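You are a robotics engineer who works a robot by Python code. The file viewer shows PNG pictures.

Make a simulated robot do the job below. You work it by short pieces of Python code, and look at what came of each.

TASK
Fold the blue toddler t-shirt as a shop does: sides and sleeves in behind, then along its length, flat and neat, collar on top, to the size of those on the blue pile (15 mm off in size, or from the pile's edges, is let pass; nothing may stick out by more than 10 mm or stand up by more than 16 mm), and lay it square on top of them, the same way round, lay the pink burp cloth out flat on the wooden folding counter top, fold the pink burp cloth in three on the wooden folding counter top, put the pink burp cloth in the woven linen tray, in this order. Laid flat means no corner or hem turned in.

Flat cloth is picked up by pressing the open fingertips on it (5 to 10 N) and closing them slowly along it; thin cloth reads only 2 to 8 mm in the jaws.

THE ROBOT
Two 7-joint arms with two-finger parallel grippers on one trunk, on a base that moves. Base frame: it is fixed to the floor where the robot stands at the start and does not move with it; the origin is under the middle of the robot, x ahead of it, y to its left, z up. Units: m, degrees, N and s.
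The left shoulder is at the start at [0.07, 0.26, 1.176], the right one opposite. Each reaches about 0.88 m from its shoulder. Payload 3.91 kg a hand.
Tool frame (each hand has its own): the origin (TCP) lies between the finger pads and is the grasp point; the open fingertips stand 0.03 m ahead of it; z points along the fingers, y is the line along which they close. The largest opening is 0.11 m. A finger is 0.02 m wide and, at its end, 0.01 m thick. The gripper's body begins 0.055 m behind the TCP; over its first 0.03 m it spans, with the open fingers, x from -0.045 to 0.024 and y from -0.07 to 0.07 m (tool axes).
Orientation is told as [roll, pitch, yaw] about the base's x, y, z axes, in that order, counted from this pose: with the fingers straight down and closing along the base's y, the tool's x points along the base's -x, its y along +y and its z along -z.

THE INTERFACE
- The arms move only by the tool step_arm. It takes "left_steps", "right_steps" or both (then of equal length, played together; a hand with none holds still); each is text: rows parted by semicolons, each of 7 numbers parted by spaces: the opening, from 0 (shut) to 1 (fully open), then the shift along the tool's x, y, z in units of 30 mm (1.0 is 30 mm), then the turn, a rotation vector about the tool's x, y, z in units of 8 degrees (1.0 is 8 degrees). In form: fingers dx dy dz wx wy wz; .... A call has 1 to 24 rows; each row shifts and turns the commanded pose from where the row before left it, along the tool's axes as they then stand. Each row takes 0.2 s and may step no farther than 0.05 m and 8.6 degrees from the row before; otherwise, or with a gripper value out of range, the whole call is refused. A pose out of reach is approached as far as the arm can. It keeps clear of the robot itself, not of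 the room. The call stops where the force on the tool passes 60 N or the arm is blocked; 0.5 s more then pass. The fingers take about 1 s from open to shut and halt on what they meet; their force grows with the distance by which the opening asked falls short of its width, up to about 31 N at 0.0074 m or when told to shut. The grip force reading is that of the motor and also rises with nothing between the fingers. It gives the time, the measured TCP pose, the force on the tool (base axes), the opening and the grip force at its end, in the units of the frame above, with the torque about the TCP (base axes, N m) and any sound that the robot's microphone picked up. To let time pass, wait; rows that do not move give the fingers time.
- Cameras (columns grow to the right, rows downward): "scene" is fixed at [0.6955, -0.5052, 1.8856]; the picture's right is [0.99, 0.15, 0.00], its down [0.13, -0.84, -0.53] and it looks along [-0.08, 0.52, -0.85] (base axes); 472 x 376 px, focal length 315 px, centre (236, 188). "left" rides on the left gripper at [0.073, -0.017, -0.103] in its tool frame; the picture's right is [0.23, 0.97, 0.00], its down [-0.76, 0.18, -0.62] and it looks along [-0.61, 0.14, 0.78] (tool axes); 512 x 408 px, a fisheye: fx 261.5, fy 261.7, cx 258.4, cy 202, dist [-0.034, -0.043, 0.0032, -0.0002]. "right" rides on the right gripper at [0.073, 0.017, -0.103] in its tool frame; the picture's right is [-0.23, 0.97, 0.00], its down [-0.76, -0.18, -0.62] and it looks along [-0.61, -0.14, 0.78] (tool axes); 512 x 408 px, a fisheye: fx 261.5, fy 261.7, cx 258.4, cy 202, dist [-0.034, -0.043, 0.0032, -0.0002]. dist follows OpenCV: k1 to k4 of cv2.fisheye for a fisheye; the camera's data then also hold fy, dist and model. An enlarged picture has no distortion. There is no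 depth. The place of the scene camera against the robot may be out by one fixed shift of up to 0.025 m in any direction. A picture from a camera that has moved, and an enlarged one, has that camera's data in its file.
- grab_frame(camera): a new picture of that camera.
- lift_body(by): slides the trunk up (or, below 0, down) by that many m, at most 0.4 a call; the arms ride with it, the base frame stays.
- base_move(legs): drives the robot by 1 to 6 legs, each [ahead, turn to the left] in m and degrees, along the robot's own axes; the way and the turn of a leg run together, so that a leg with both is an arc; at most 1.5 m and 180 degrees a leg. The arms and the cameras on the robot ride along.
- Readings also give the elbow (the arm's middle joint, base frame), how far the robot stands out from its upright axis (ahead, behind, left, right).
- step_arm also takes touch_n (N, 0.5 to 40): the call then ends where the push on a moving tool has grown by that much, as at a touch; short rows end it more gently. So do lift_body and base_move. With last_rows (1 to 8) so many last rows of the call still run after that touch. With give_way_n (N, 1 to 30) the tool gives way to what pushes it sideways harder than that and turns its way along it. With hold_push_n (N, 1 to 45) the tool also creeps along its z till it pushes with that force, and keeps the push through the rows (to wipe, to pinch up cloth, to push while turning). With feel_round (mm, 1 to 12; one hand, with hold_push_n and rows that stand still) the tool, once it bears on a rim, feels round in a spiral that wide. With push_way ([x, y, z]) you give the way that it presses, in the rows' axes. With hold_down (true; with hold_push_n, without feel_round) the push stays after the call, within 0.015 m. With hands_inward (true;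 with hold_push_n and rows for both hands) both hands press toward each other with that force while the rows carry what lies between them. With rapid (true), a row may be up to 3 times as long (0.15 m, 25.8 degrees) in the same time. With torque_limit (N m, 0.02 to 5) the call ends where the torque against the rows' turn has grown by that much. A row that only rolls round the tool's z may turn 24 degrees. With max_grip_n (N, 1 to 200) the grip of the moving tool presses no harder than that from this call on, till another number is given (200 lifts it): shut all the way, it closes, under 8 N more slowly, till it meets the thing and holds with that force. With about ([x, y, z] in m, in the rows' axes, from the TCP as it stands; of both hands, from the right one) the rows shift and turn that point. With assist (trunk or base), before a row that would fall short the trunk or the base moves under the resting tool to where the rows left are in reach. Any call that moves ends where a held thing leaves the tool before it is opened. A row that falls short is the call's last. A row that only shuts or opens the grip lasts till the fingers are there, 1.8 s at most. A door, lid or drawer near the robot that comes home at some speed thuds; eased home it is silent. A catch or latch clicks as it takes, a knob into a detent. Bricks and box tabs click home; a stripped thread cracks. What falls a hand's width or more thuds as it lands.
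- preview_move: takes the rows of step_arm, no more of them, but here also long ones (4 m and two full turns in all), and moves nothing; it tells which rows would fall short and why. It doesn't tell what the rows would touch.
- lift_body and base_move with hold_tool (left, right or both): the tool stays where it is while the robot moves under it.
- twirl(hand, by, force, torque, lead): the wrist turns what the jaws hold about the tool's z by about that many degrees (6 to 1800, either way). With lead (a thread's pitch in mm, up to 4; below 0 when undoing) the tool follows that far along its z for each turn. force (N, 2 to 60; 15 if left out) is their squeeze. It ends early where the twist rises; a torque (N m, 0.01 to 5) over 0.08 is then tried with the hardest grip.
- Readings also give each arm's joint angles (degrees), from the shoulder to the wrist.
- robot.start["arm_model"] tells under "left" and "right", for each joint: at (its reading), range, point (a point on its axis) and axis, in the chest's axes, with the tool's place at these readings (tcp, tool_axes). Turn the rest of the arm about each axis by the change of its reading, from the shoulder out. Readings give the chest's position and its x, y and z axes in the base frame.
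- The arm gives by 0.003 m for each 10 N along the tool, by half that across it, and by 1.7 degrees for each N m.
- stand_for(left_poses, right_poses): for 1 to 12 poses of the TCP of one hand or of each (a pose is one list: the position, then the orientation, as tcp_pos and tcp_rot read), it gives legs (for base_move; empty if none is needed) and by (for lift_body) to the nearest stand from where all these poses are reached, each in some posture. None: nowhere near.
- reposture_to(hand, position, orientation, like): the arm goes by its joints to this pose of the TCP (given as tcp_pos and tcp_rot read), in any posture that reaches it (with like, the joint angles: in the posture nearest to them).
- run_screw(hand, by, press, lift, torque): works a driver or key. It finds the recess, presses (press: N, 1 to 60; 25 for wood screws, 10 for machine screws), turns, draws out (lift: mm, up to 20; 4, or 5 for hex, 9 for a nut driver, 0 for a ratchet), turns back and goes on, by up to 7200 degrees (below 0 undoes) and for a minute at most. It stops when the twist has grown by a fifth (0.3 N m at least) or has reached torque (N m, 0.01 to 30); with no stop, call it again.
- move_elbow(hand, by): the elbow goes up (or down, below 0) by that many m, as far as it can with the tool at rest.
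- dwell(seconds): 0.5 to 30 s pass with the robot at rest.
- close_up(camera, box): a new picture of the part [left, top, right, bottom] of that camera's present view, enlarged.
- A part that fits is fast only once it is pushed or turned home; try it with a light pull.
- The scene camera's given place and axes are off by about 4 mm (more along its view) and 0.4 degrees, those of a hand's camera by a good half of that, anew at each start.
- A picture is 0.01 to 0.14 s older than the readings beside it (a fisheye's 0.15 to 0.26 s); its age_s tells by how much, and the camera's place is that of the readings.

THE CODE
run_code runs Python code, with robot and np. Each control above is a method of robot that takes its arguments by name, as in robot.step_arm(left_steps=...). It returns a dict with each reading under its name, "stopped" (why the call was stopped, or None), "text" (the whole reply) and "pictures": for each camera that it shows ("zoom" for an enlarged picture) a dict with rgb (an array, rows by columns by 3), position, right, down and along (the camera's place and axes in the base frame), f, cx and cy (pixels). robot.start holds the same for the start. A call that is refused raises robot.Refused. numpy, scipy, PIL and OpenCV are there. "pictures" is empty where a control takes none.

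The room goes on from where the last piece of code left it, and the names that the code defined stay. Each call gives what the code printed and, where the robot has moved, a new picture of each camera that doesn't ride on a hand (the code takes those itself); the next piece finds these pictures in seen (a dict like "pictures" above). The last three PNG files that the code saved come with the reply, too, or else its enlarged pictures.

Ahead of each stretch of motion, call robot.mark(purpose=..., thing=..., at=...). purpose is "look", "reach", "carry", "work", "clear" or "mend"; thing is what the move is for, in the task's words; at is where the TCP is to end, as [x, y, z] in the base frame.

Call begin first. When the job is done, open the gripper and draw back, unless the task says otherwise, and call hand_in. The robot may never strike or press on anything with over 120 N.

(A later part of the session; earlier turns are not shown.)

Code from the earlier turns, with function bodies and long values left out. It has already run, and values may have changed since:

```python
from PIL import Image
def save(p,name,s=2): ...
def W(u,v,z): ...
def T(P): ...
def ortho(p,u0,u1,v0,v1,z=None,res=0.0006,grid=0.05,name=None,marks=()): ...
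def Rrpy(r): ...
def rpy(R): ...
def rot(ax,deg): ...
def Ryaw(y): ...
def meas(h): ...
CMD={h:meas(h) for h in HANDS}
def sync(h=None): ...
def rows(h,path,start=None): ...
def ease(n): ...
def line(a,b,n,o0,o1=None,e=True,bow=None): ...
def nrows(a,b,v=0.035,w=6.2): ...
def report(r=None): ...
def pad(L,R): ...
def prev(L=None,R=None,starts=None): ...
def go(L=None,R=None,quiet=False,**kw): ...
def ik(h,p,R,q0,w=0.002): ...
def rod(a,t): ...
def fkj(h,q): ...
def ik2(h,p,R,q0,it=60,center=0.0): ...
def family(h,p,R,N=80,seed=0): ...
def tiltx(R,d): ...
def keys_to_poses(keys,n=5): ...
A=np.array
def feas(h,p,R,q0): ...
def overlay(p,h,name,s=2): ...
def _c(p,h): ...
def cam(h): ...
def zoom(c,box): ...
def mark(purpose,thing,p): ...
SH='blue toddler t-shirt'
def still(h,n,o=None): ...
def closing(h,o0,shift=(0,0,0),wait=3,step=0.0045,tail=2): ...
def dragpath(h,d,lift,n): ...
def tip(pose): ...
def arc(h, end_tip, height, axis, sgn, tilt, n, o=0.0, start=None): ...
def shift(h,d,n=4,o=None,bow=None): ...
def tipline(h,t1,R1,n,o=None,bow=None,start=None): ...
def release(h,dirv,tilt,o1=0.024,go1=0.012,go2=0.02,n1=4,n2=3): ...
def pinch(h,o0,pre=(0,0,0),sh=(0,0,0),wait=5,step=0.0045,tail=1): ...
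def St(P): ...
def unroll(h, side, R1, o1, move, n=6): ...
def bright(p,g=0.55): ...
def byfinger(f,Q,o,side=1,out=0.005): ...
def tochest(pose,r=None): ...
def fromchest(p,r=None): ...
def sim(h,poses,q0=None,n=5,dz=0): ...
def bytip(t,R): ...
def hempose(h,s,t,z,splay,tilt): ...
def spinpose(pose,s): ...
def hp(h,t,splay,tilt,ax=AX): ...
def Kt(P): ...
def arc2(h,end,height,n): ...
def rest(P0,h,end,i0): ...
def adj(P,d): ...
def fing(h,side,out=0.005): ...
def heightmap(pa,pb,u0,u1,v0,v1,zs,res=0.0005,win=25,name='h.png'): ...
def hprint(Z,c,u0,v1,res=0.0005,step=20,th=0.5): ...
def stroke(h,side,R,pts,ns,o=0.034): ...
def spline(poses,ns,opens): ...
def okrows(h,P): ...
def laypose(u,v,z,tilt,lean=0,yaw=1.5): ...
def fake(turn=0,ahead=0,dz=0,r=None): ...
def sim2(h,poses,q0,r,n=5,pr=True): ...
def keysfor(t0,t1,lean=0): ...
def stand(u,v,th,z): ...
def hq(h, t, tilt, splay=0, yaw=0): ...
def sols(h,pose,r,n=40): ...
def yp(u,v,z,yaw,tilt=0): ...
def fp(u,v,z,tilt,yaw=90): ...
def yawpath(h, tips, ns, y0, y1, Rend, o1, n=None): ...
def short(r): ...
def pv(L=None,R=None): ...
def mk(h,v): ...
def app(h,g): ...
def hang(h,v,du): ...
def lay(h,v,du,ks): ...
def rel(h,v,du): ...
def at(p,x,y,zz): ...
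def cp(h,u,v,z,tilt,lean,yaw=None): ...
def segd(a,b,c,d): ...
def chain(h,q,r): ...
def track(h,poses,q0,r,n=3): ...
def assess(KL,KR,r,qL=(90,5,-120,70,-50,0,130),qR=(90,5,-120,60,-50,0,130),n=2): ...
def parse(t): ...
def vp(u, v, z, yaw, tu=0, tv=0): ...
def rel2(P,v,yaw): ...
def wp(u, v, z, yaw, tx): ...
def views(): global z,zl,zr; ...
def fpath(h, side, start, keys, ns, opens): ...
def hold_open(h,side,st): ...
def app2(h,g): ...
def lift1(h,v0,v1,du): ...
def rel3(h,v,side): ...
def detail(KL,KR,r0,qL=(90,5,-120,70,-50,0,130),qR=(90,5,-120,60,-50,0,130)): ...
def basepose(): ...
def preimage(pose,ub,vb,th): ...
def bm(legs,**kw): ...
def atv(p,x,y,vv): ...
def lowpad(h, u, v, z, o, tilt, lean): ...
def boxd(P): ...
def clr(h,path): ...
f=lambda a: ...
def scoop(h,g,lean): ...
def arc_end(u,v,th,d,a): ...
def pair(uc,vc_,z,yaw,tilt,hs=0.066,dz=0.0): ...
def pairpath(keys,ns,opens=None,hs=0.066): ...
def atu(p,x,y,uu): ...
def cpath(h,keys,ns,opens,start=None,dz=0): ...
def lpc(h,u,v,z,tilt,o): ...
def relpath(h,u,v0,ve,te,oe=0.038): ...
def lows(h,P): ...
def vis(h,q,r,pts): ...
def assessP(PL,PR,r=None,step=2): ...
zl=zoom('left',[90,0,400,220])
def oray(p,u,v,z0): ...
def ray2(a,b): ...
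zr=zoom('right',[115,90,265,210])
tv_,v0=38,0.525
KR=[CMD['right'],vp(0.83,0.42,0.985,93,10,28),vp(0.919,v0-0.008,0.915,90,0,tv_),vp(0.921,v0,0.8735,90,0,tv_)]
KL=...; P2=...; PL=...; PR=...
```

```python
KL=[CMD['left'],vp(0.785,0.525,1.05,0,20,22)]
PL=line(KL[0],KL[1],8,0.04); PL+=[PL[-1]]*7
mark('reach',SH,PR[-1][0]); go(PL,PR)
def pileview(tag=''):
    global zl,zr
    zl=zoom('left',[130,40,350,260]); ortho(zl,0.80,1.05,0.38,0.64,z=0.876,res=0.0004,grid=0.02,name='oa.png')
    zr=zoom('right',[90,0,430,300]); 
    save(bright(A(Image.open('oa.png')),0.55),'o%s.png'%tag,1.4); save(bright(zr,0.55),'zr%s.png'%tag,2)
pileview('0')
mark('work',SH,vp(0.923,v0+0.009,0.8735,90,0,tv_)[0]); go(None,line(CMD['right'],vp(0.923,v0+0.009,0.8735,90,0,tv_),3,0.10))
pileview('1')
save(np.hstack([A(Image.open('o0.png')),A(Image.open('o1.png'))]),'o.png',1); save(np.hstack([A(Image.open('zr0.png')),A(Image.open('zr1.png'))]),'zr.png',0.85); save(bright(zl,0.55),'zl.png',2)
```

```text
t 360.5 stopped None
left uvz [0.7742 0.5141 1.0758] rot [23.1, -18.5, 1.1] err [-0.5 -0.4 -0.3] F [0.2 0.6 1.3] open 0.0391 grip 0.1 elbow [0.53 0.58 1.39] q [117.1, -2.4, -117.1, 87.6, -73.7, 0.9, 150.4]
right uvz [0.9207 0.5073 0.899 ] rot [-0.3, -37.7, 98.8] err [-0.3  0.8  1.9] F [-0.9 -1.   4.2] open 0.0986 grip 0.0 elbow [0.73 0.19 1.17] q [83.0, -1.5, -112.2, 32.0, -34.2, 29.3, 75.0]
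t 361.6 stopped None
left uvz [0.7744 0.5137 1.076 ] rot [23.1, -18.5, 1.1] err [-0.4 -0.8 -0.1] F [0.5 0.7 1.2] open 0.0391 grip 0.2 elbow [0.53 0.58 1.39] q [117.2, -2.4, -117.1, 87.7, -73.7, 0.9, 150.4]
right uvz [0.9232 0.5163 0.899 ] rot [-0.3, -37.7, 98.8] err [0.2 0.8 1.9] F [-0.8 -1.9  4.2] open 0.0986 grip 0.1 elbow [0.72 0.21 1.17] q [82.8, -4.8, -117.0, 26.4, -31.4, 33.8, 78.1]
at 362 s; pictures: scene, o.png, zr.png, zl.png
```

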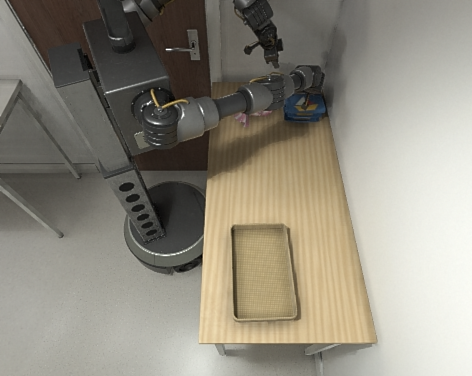

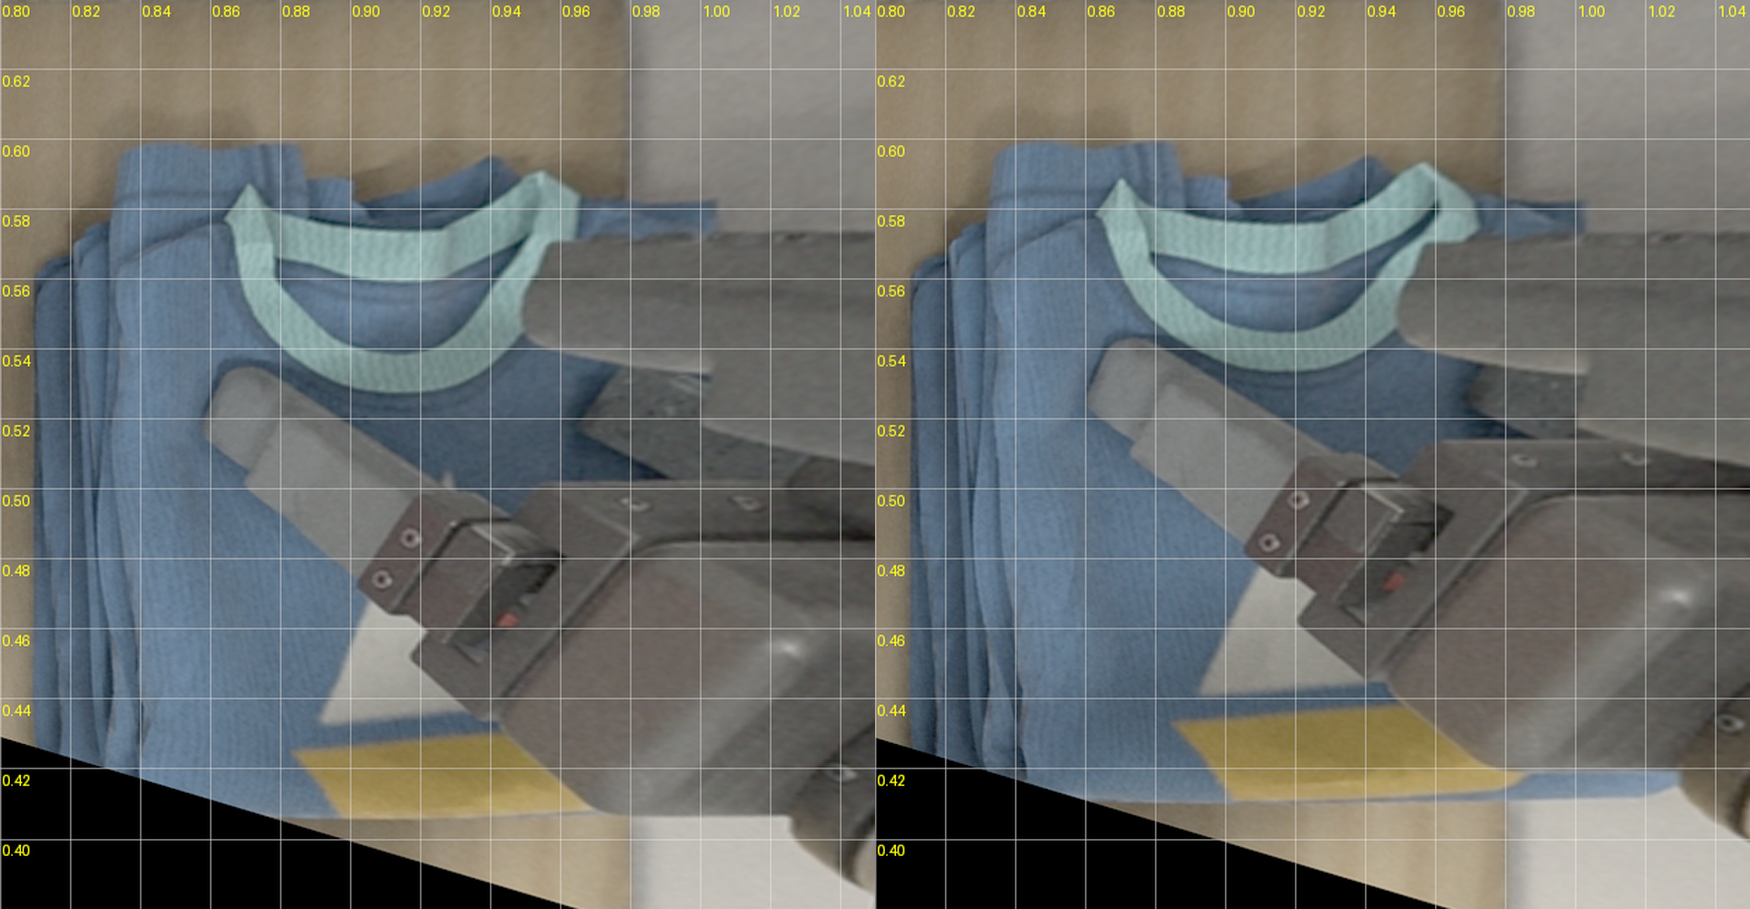

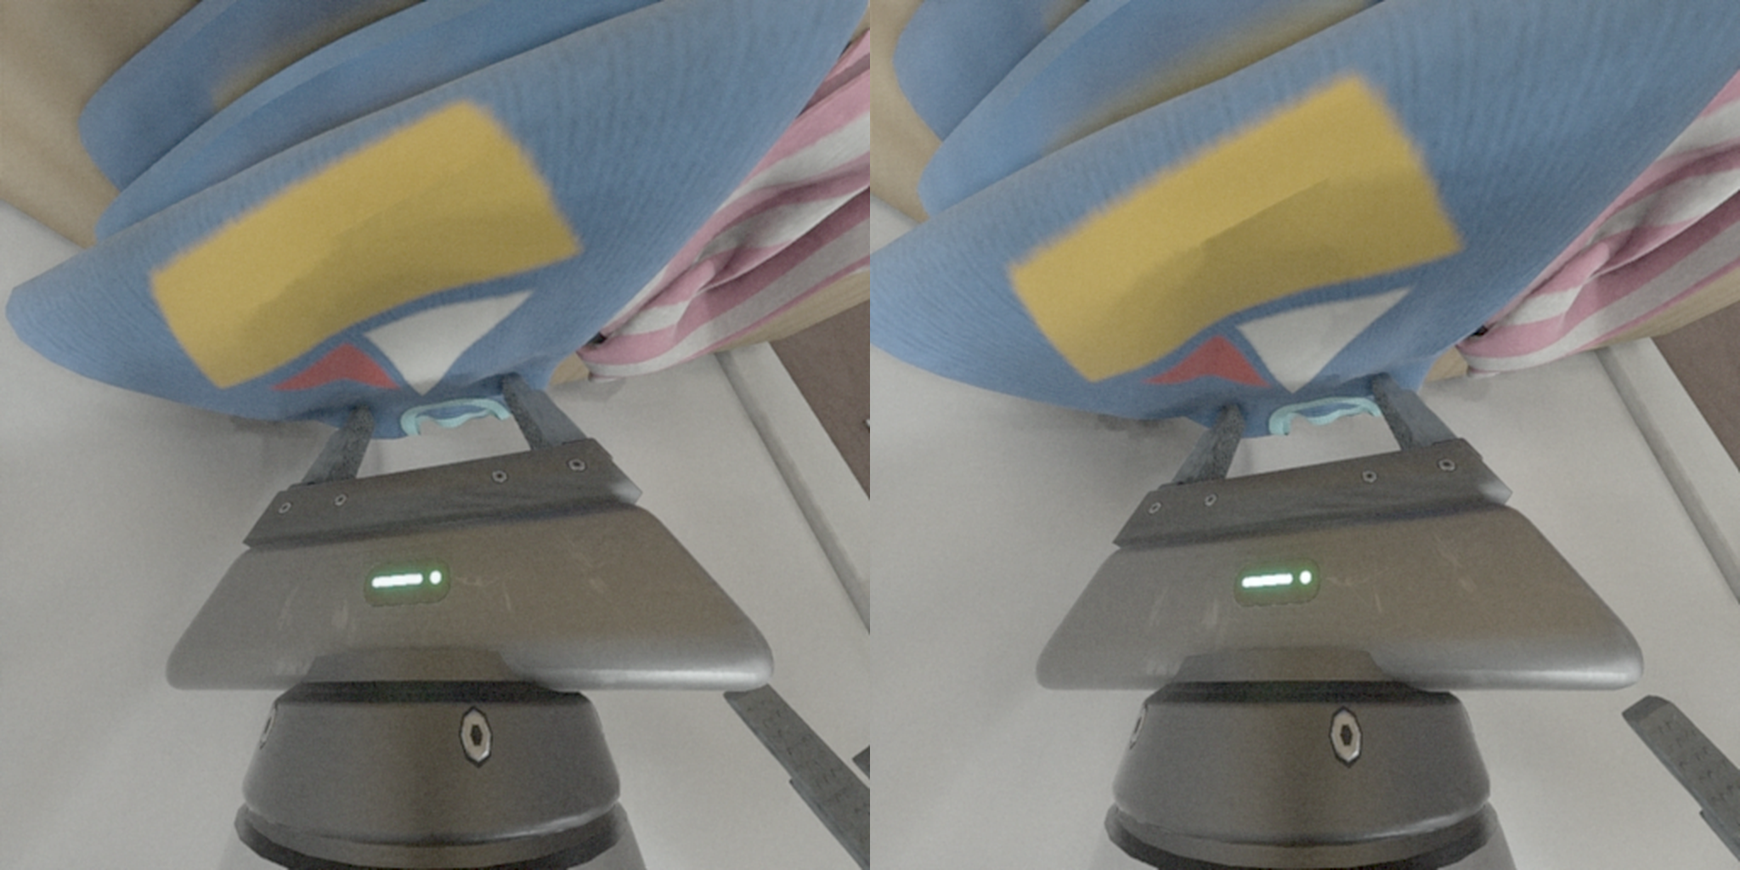

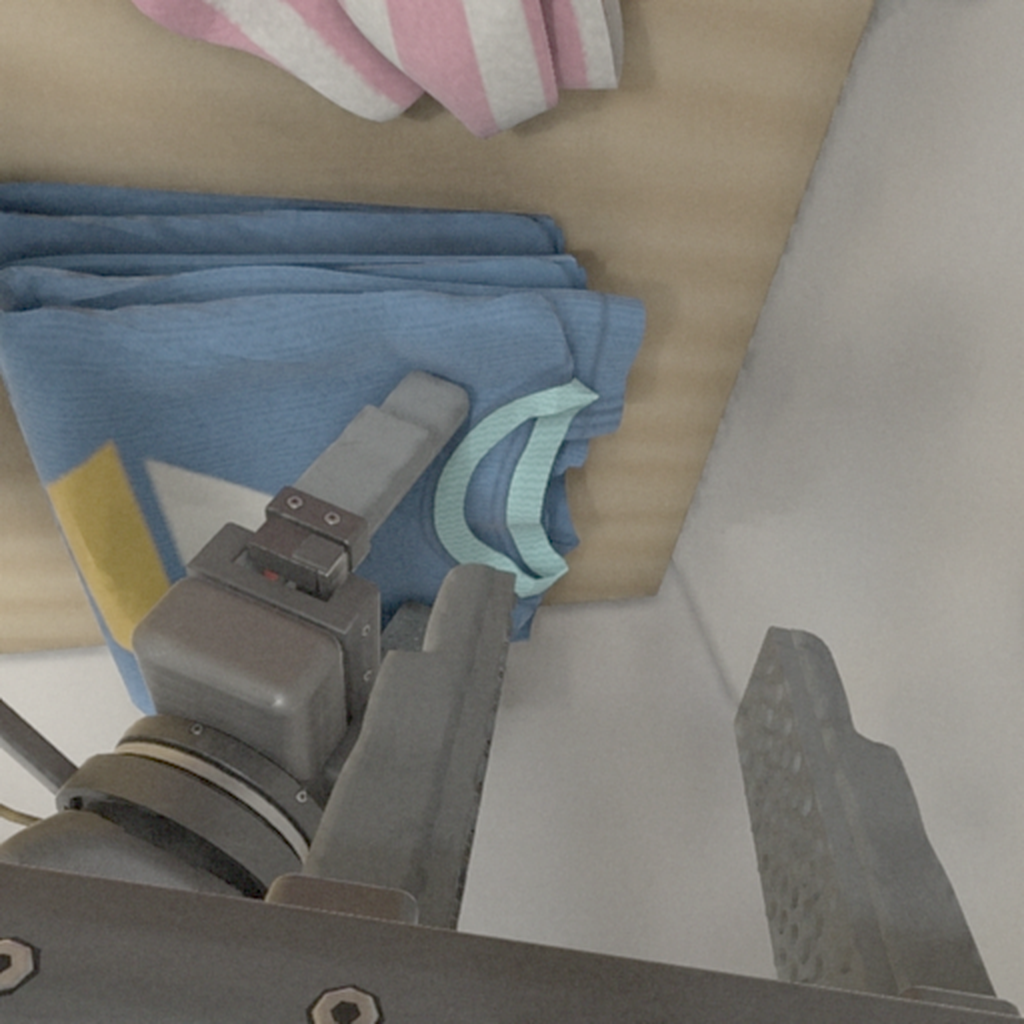

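```python
def nearfinger(u,v,z,tu,o=0.10,tv=38):
    # right hand, yaw 90; u,v,z = lowest edge's middle of the -u finger's tip
    p,R=vp(0,0,0,90,tu,tv); sy=-np.sign(T(R[:,1])[0]); sx=-np.sign(R[2,0])
    off=0.03*R[:,2]+sy*(o/2+0.005)*R[:,1]+sx*0.01*R[:,0]
    return (W(u,v,z)-off,R)
p,R=meas('right'); print(np.round(T(p-nearfinger(0,0,0,0)[0]),4))
K=[CMD['right'],nearfinger(0.866,0.527,0.884,3),nearfinger(0.849,0.540,0.889,8)]
PR=spline(K,[2,3],[0.10]*3); print(pv(None,PR+line(K[-1],nearfinger(0.849,0.54,0.868,8),2,0.1)+line(nearfinger(0.849,0.54,0.868,8),nearfinger(0.851,0.565,0.868,8),4,0.1)))
mark('reach',SH,K[-1][0]); go(None,PR)
pileview('2')
```

```text
[0.8682 0.5269 0.8692]
OK
t 363.9 stopped None
left uvz [0.7748 0.5142 1.0757] rot [23.1, -18.5, 1.1] err [ 0.  -0.2 -0.4] F [0.3 0.8 1.2] open 0.0391 grip 0.0 elbow [0.53 0.58 1.39] q [117.2, -2.4, -117.1, 87.7, -73.7, 0.9, 150.4]
right uvz [0.9    0.5253 0.9243] rot [-8.0, -37.8, 98.4] err [ 0.7  0.4 -0.3] F [-0.4  0.2  0.9] open 0.0986 grip 0.0 elbow [0.75 0.16 1.19] q [86.4, 3.2, -108.0, 51.6, -34.4, 8.5, 82.4]
at 364 s; pictures: scene, oa.png, o2.png, zr2.png
```

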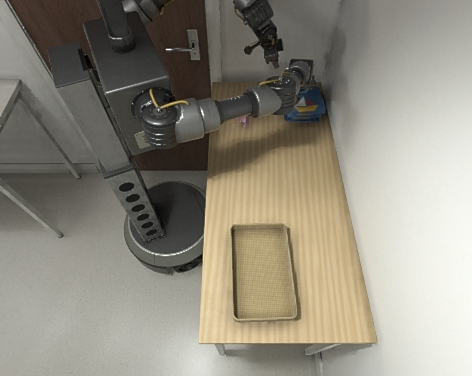

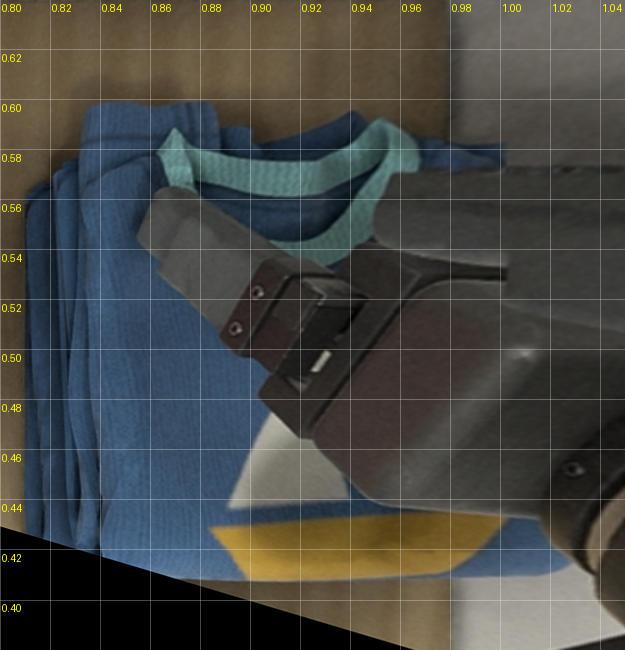

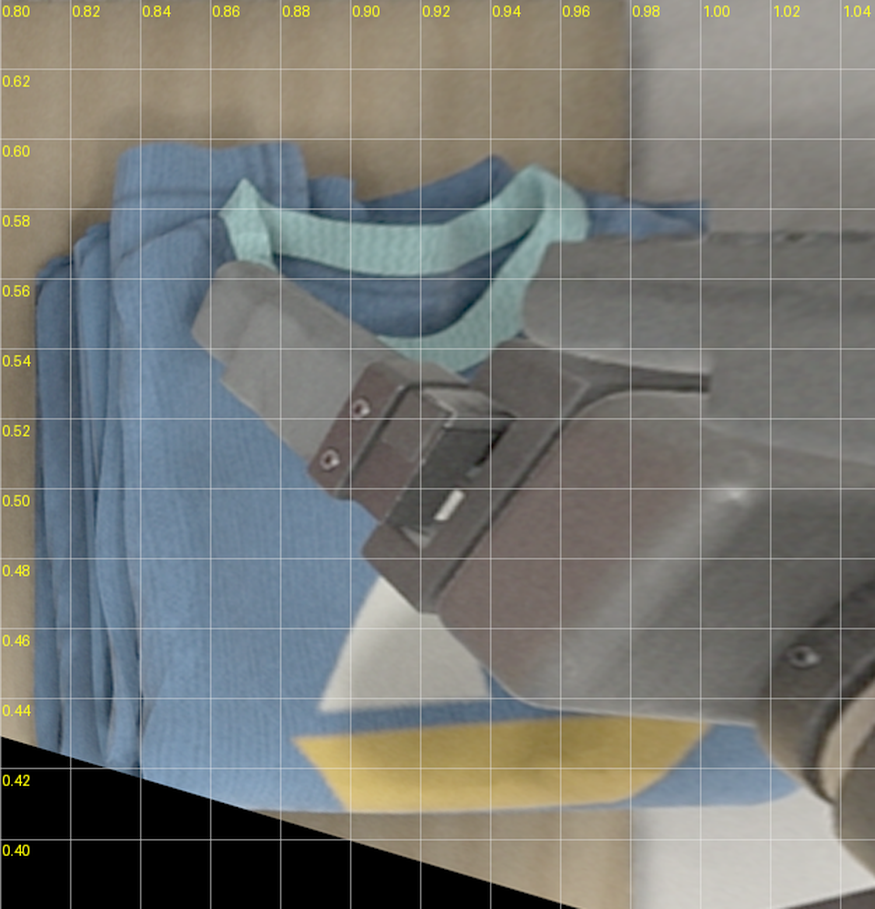

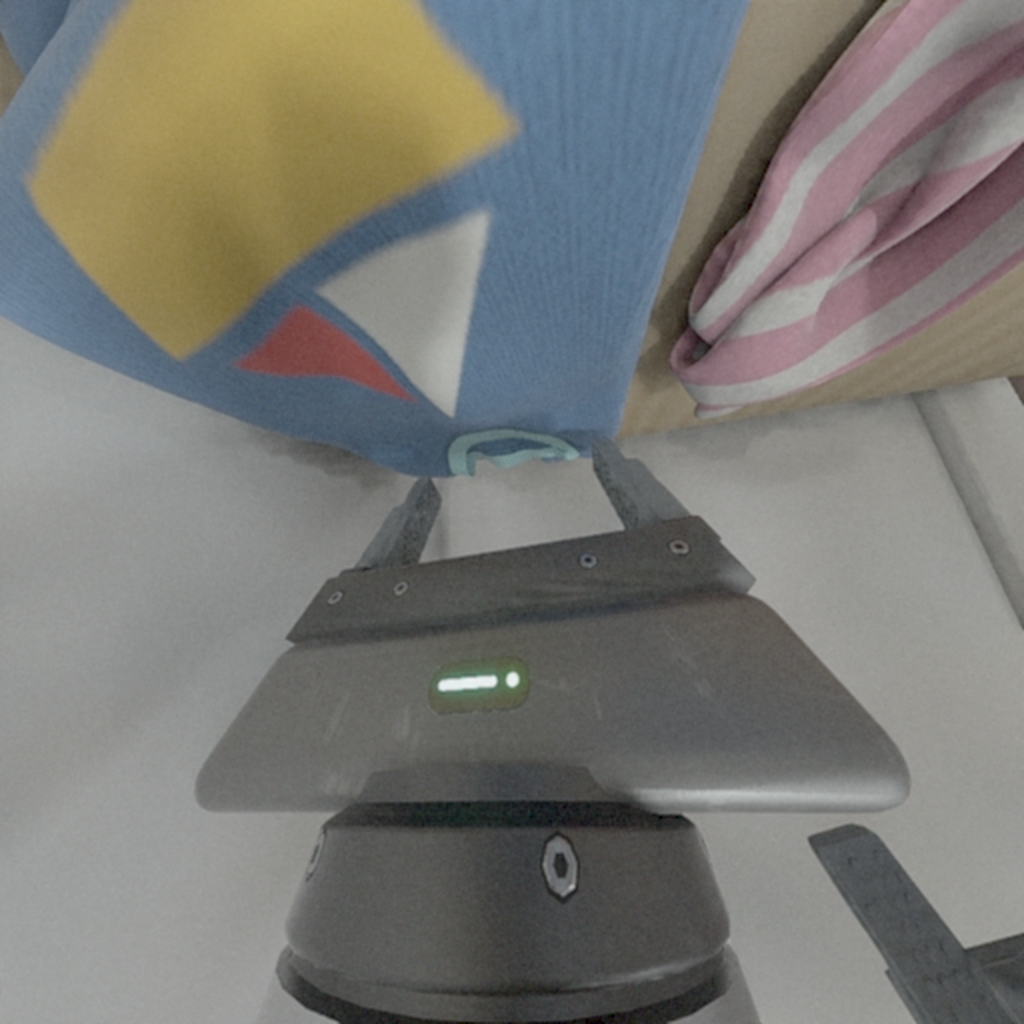

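```python
k0=nearfinger(0.844,0.540,0.8675,8); k1=nearfinger(0.8455,0.552,0.8675,8)
mark('work',SH,k1[0]); go(None,line(CMD['right'],k0,3,0.1)+line(k0,k1,3,0.1))
pileview('3')
save(np.hstack([A(Image.open('o2.png')),A(Image.open('o3.png'))]),'o.png',1); save(bright(zl,0.55),'zl.png',2)
```

```text
t 365.5 stopped None
left uvz [0.7745 0.5143 1.0758] rot [23.1, -18.5, 1.1] err [-0.3 -0.2 -0.3] F [0.4 0.6 1. ] open 0.0391 grip 0.0 elbow [0.53 0.58 1.39] q [117.2, -2.4, -117.1, 87.7, -73.7, 0.9, 150.4]
right uvz [0.8958 0.5366 0.9028] rot [-7.8, -37.7, 98.4] err [-0.  -0.2 -0.3] F [-0.6 -1.5  3.1] open 0.0986 grip 0.1 elbow [0.74 0.18 1.18] q [83.8, 0.2, -108.4, 46.4, -33.4, 9.6, 80.8]
at 366 s; pictures: scene, zr3.png, o.png, zl.png
```

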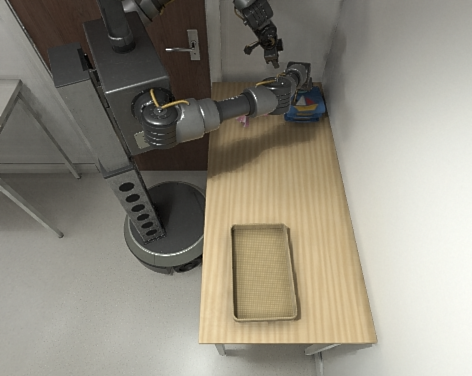

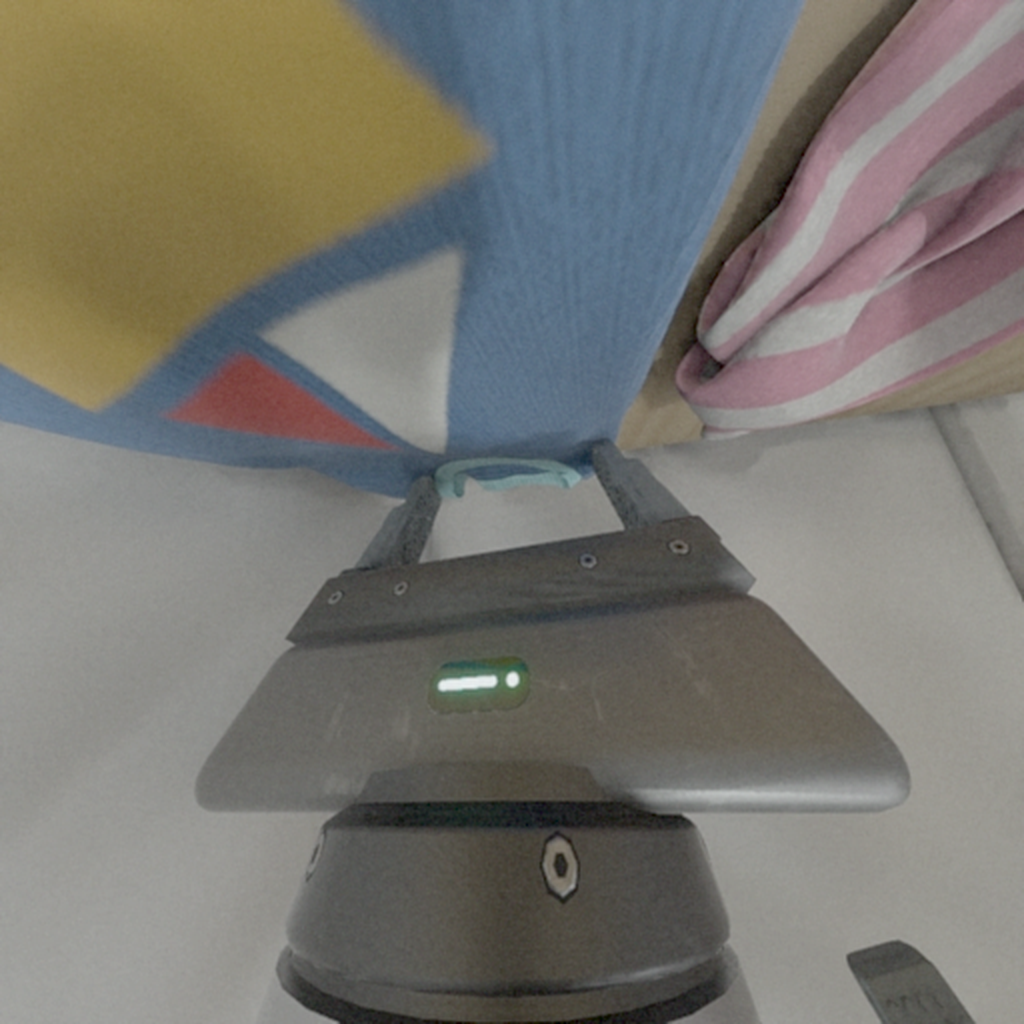

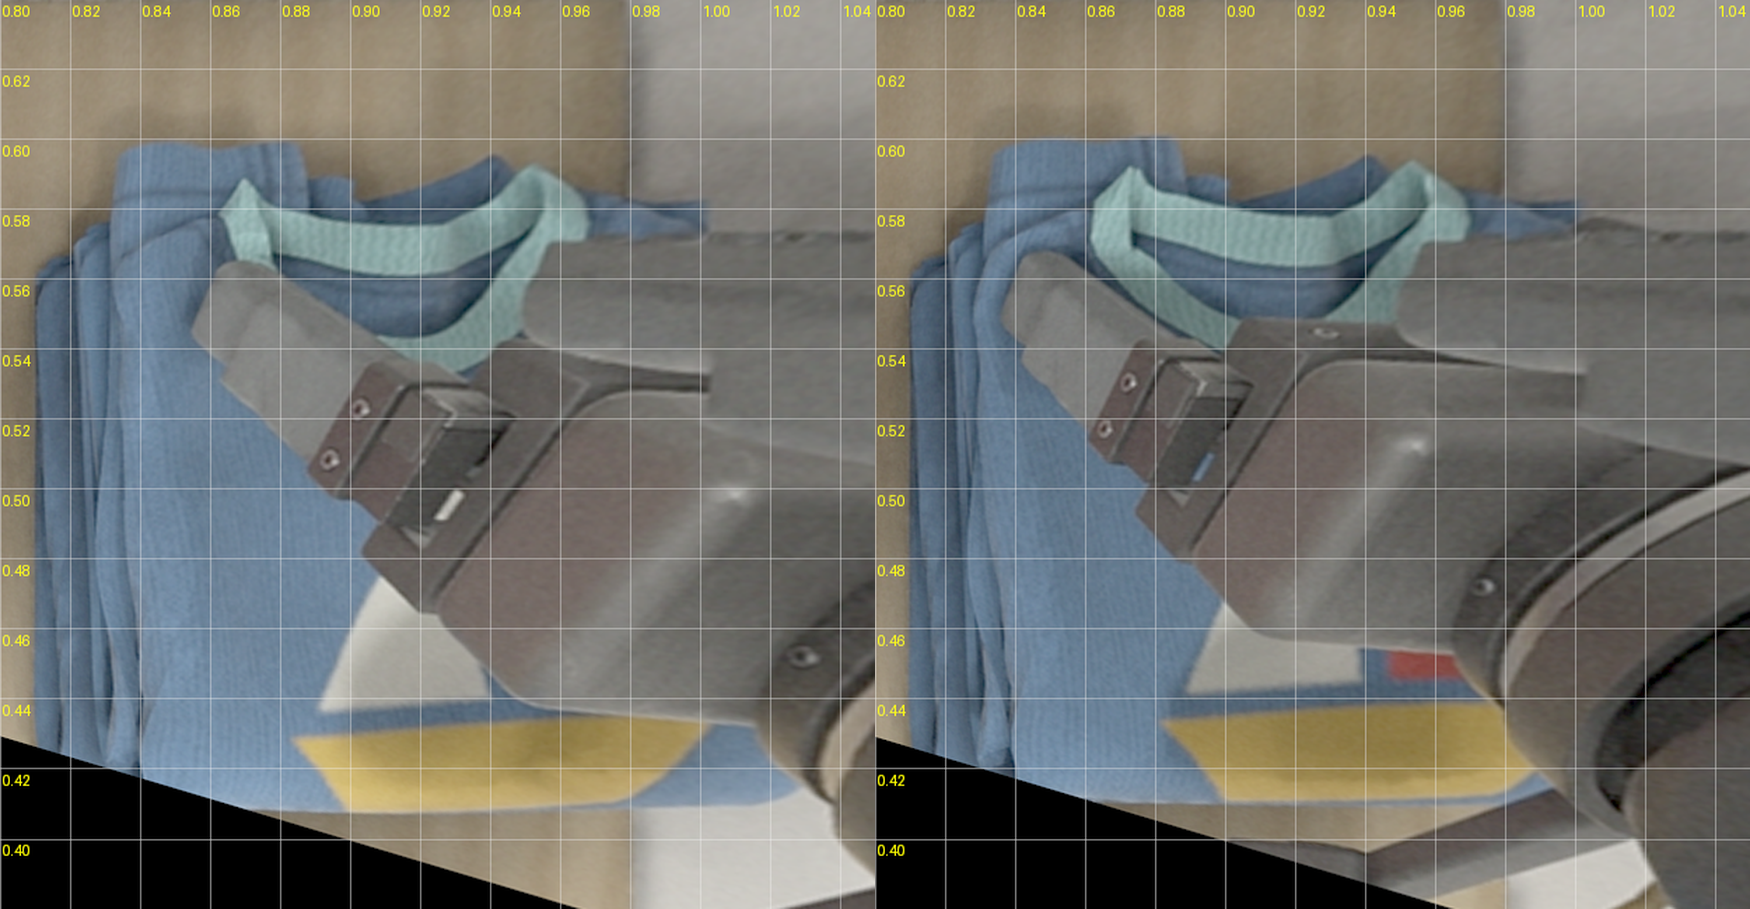

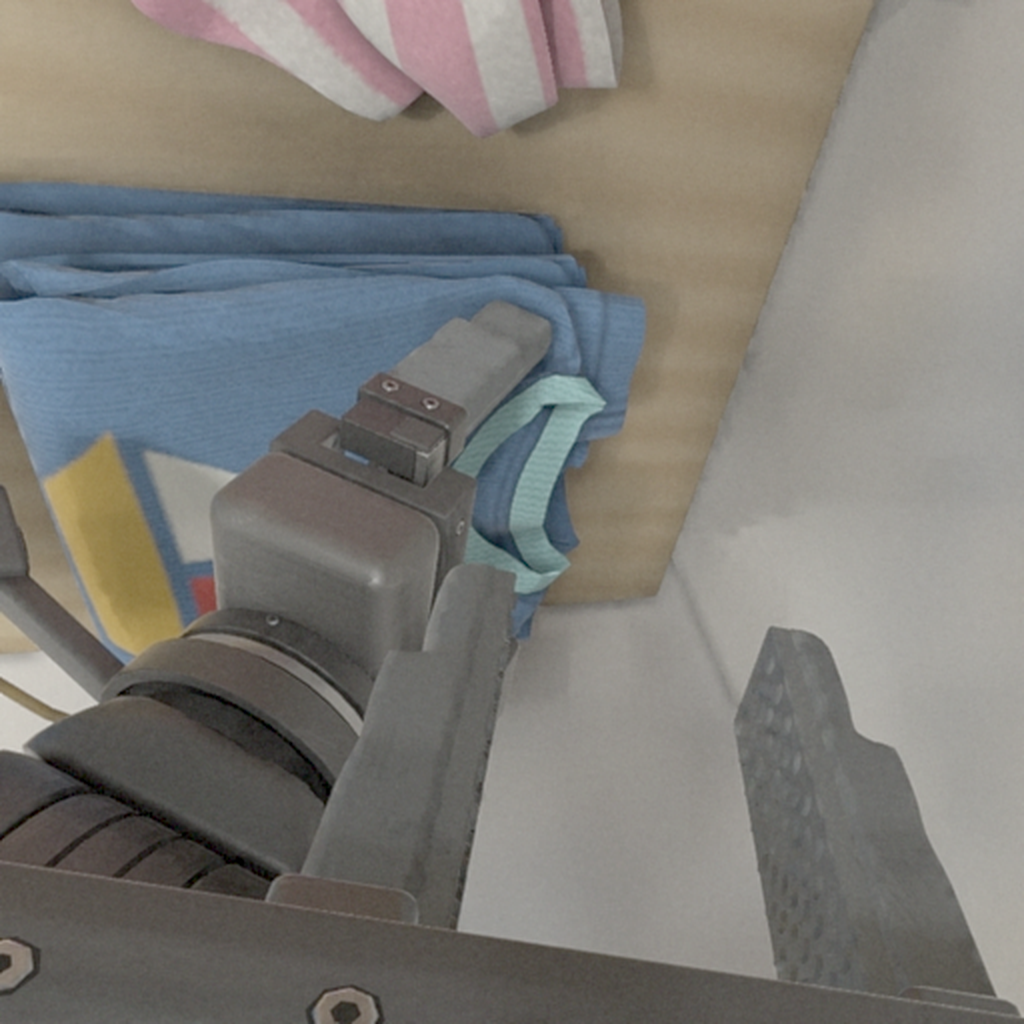

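```python
def midedge(u,v,z,tv=40,tu=0,yaw=90):
    # right hand; u,v,z = middle of the lowest edge line of the fingertips
    p,R=vp(0,0,0,yaw,tu,tv); sx=-np.sign(R[2,0])
    return (W(u,v,z)-0.03*R[:,2]-sx*0.01*R[:,0],R)
h0_=midedge(0.872,0.568,0.895)
K=[CMD['right'],nearfinger(0.846,0.553,0.886,6,0.09),h0_]
PR=spline(K,[2,4],[0.10,0.09,0.03])
nxt=line(h0_,midedge(0.872,0.574,0.871),2,0.03)+line(midedge(0.872,0.574,0.871),midedge(0.875,0.615,0.885,44),4,0.0)
print(pv(None,PR+nxt))
mark('reach',SH,h0_[0]); go(None,PR)
def pileview(tag='',z0=0.876):
    global zl,zr
    zl=zoom('left',[130,40,350,260]); ortho(zl,0.80,1.05,0.38,0.64,z=z0,res=0.0004,grid=0.02,name='oa.png')
    zr=zoom('right',[170,70,350,220])
    save(bright(A(Image.open('oa.png')),0.55),'o%s.png'%tag,1.4); save(bright(zr,0.55),'zr%s.png'%tag,2); save(bright(zl,0.55),'zl.png',2)
pileview('4')
```

```text
OK
t 367.3 stopped None
left uvz [0.7748 0.5144 1.0757] rot [23.1, -18.5, 1.1] err [ 0.1 -0.  -0.4] F [0.4 0.7 1.1] open 0.0391 grip 0.0 elbow [0.53 0.58 1.39] q [117.2, -2.4, -117.1, 87.7, -73.7, 0.9, 150.4]
right uvz [0.8725 0.5564 0.9233] rot [0.2, -39.9, 98.2] err [ 0.5  0.  -1.1] F [-0.3  0.2  0.5] open 0.0304 grip 0.1 elbow [0.73 0.19 1.18] q [84.6, -2.1, -106.3, 42.4, -35.4, 19.2, 79.7]
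at 367 s; pictures: scene, o4.png, zr4.png, zl.png
```

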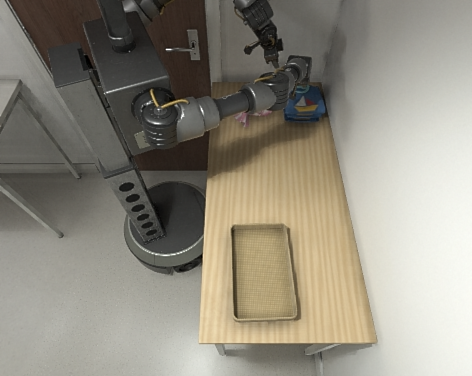

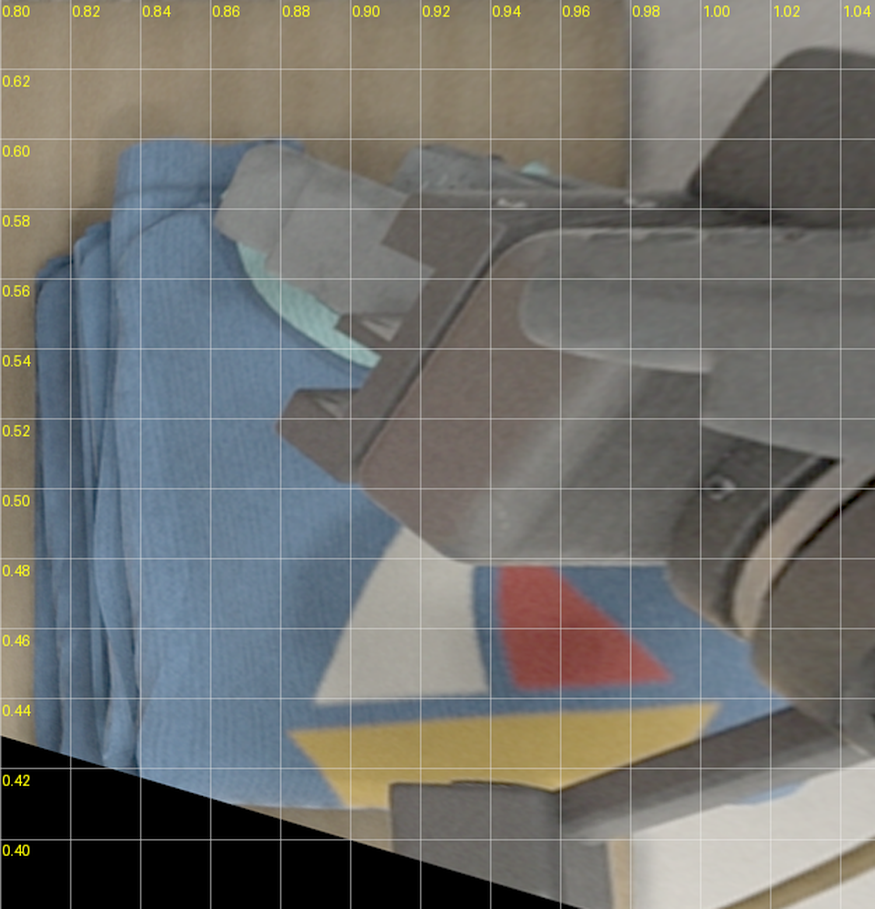

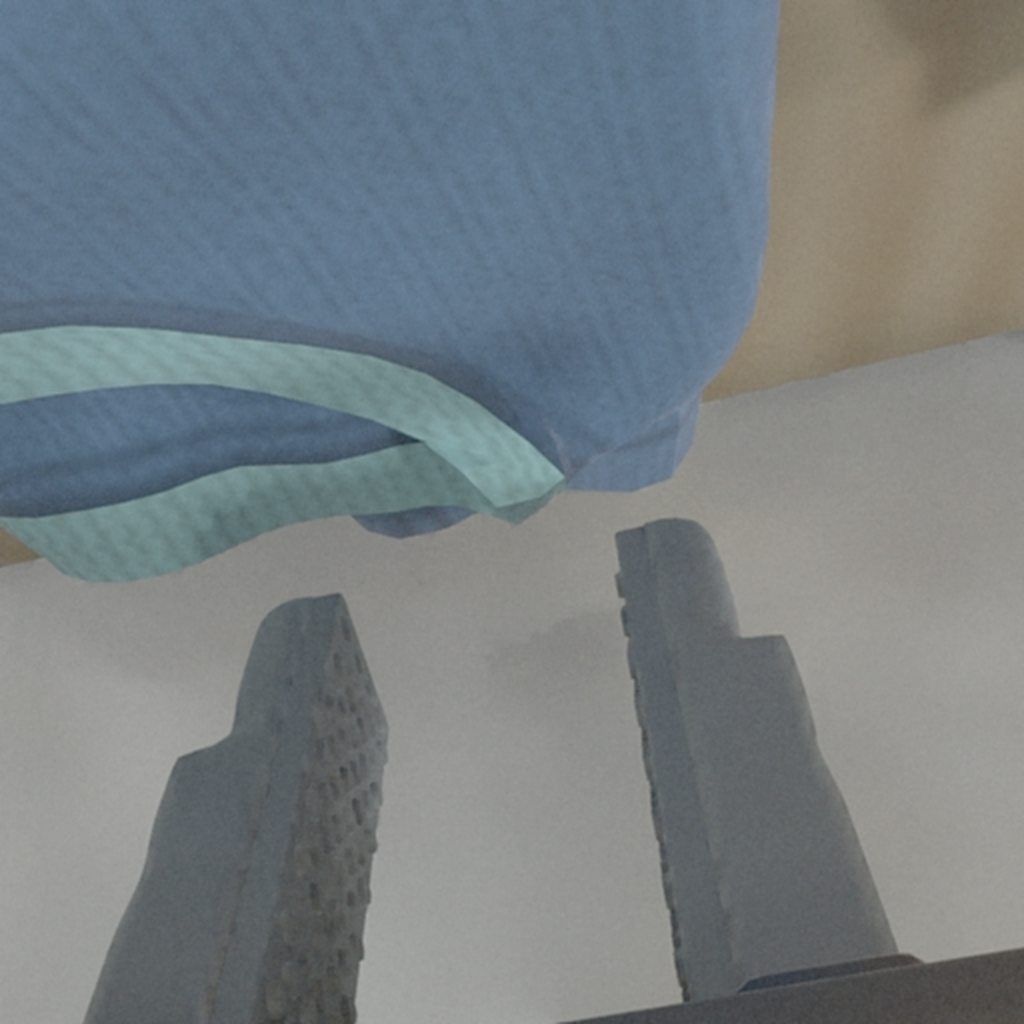

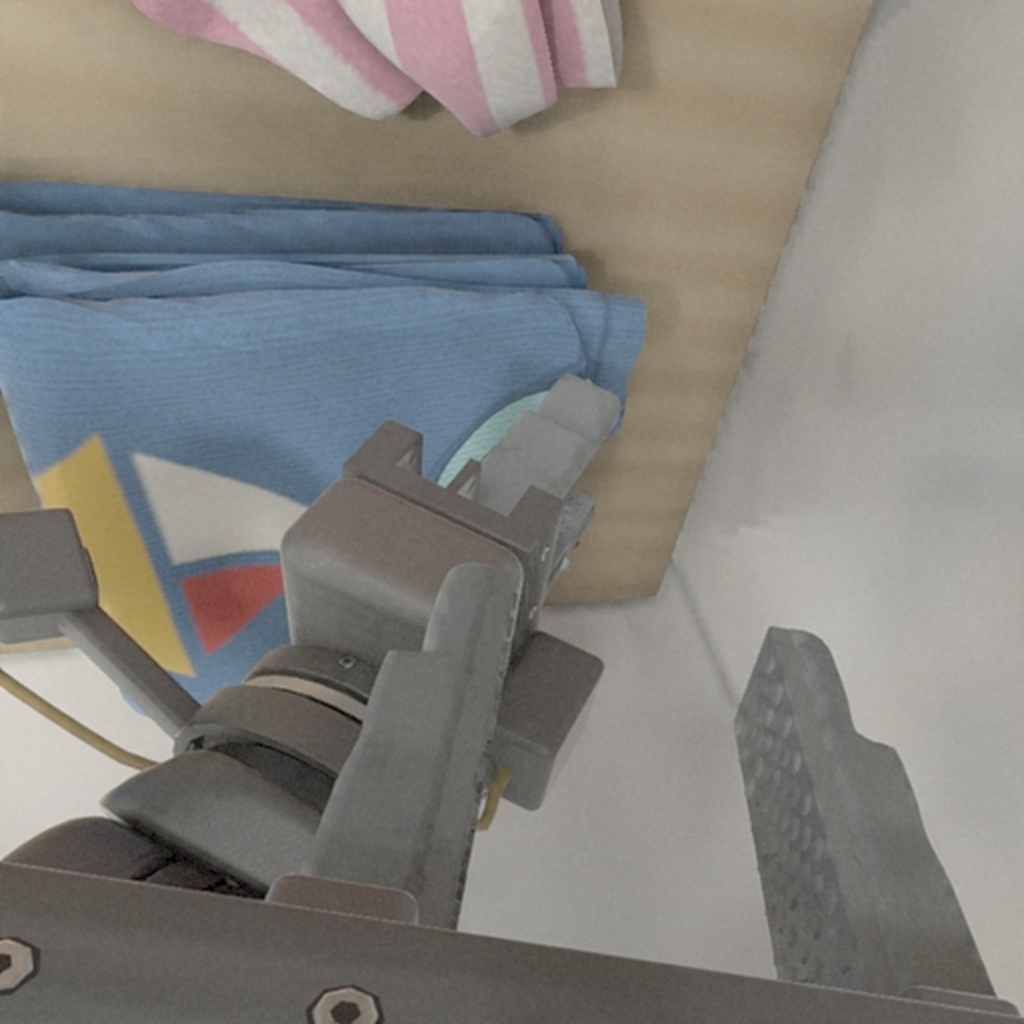

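```python
for nm,(x,y) in dict(tip=(515,523),outer=(565,480),inner=(497,507),inner2=(425,441),sh=(640,445),shc=(720,370),hemc=(680,470)).items():
    print(nm,[f(at(zr,x,y,zz)) for zz in (0.874,0.880,0.886)])
print(np.round(T(A(zr['position'])),3))
```

```text
tip [[0.87, 0.601, 0.874], [0.869, 0.589, 0.88], [0.868, 0.577, 0.886]]
outer [[0.862, 0.592, 0.874], [0.861, 0.58, 0.88], [0.86, 0.569, 0.886]]
inner [[0.872, 0.595, 0.874], [0.87, 0.583, 0.88], [0.869, 0.572, 0.886]]
inner2 [[0.877, 0.574, 0.874], [0.875, 0.564, 0.88], [0.873, 0.554, 0.886]]
sh [[0.851, 0.587, 0.874], [0.851, 0.576, 0.88], [0.851, 0.565, 0.886]]
shc [[0.84, 0.574, 0.874], [0.841, 0.564, 0.88], [0.842, 0.553, 0.886]]
hemc [[0.846, 0.596, 0.874], [0.847, 0.584, 0.88], [0.847, 0.573, 0.886]]
[0.854 0.435 0.956]
at 367 s; pictures: none, as the robot has not moved
```

```python
g=midedge(0.869,0.574,0.8705)
P=line(CMD['right'],g,3,0.03,0.027)+[(g[0],g[1],o) for o in (0.021,0.015,0.009,0.004,0.0,0.0)]
mark('reach',SH,g[0]); go(None,P)
g2=midedge(0.869,0.580,0.884)
mark('work',SH,g2[0]); go(None,line(g,g2,3,0))
pileview('5')
```

```text
t 375.0 stopped None
left uvz [0.7747 0.5143 1.0757] rot [23.1, -18.5, 1.1] err [-0.1 -0.1 -0.4] F [0.5 0.8 0.9] open 0.0391 grip 0.1 elbow [0.53 0.58 1.39] q [117.2, -2.4, -117.1, 87.7, -73.7, 0.9, 150.4]
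right uvz [0.8696 0.5625 0.8997] rot [0.4, -39.9, 98.2] err [ 0.6  0.2 -0.2] F [-0.3  0.1  1. ] open 0.0027 grip 13.5 elbow [0.72 0.21 1.17] q [82.0, -4.7, -107.5, 37.2, -34.0, 20.7, 78.2]
t 375.9 stopped None
left uvz [0.7747 0.5143 1.0757] rot [23.1, -18.5, 1.1] err [-0.1 -0.1 -0.4] F [0.6 0.5 1. ] open 0.0391 grip 0.0 elbow [0.53 0.58 1.39] q [117.2, -2.4, -117.1, 87.7, -73.7, 0.9, 150.4]
right uvz [0.8698 0.5683 0.9125] rot [0.3, -39.9, 98.2] err [ 0.8 -0.1 -0.9] F [-0.1 -0.1  0.6] open 0.0027 grip 13.5 elbow [0.72 0.21 1.17] q [83.1, -5.5, -107.2, 36.4, -35.0, 21.3, 78.6]
at 376 s; pictures: scene, o5.png, zr5.png, zl.png
```

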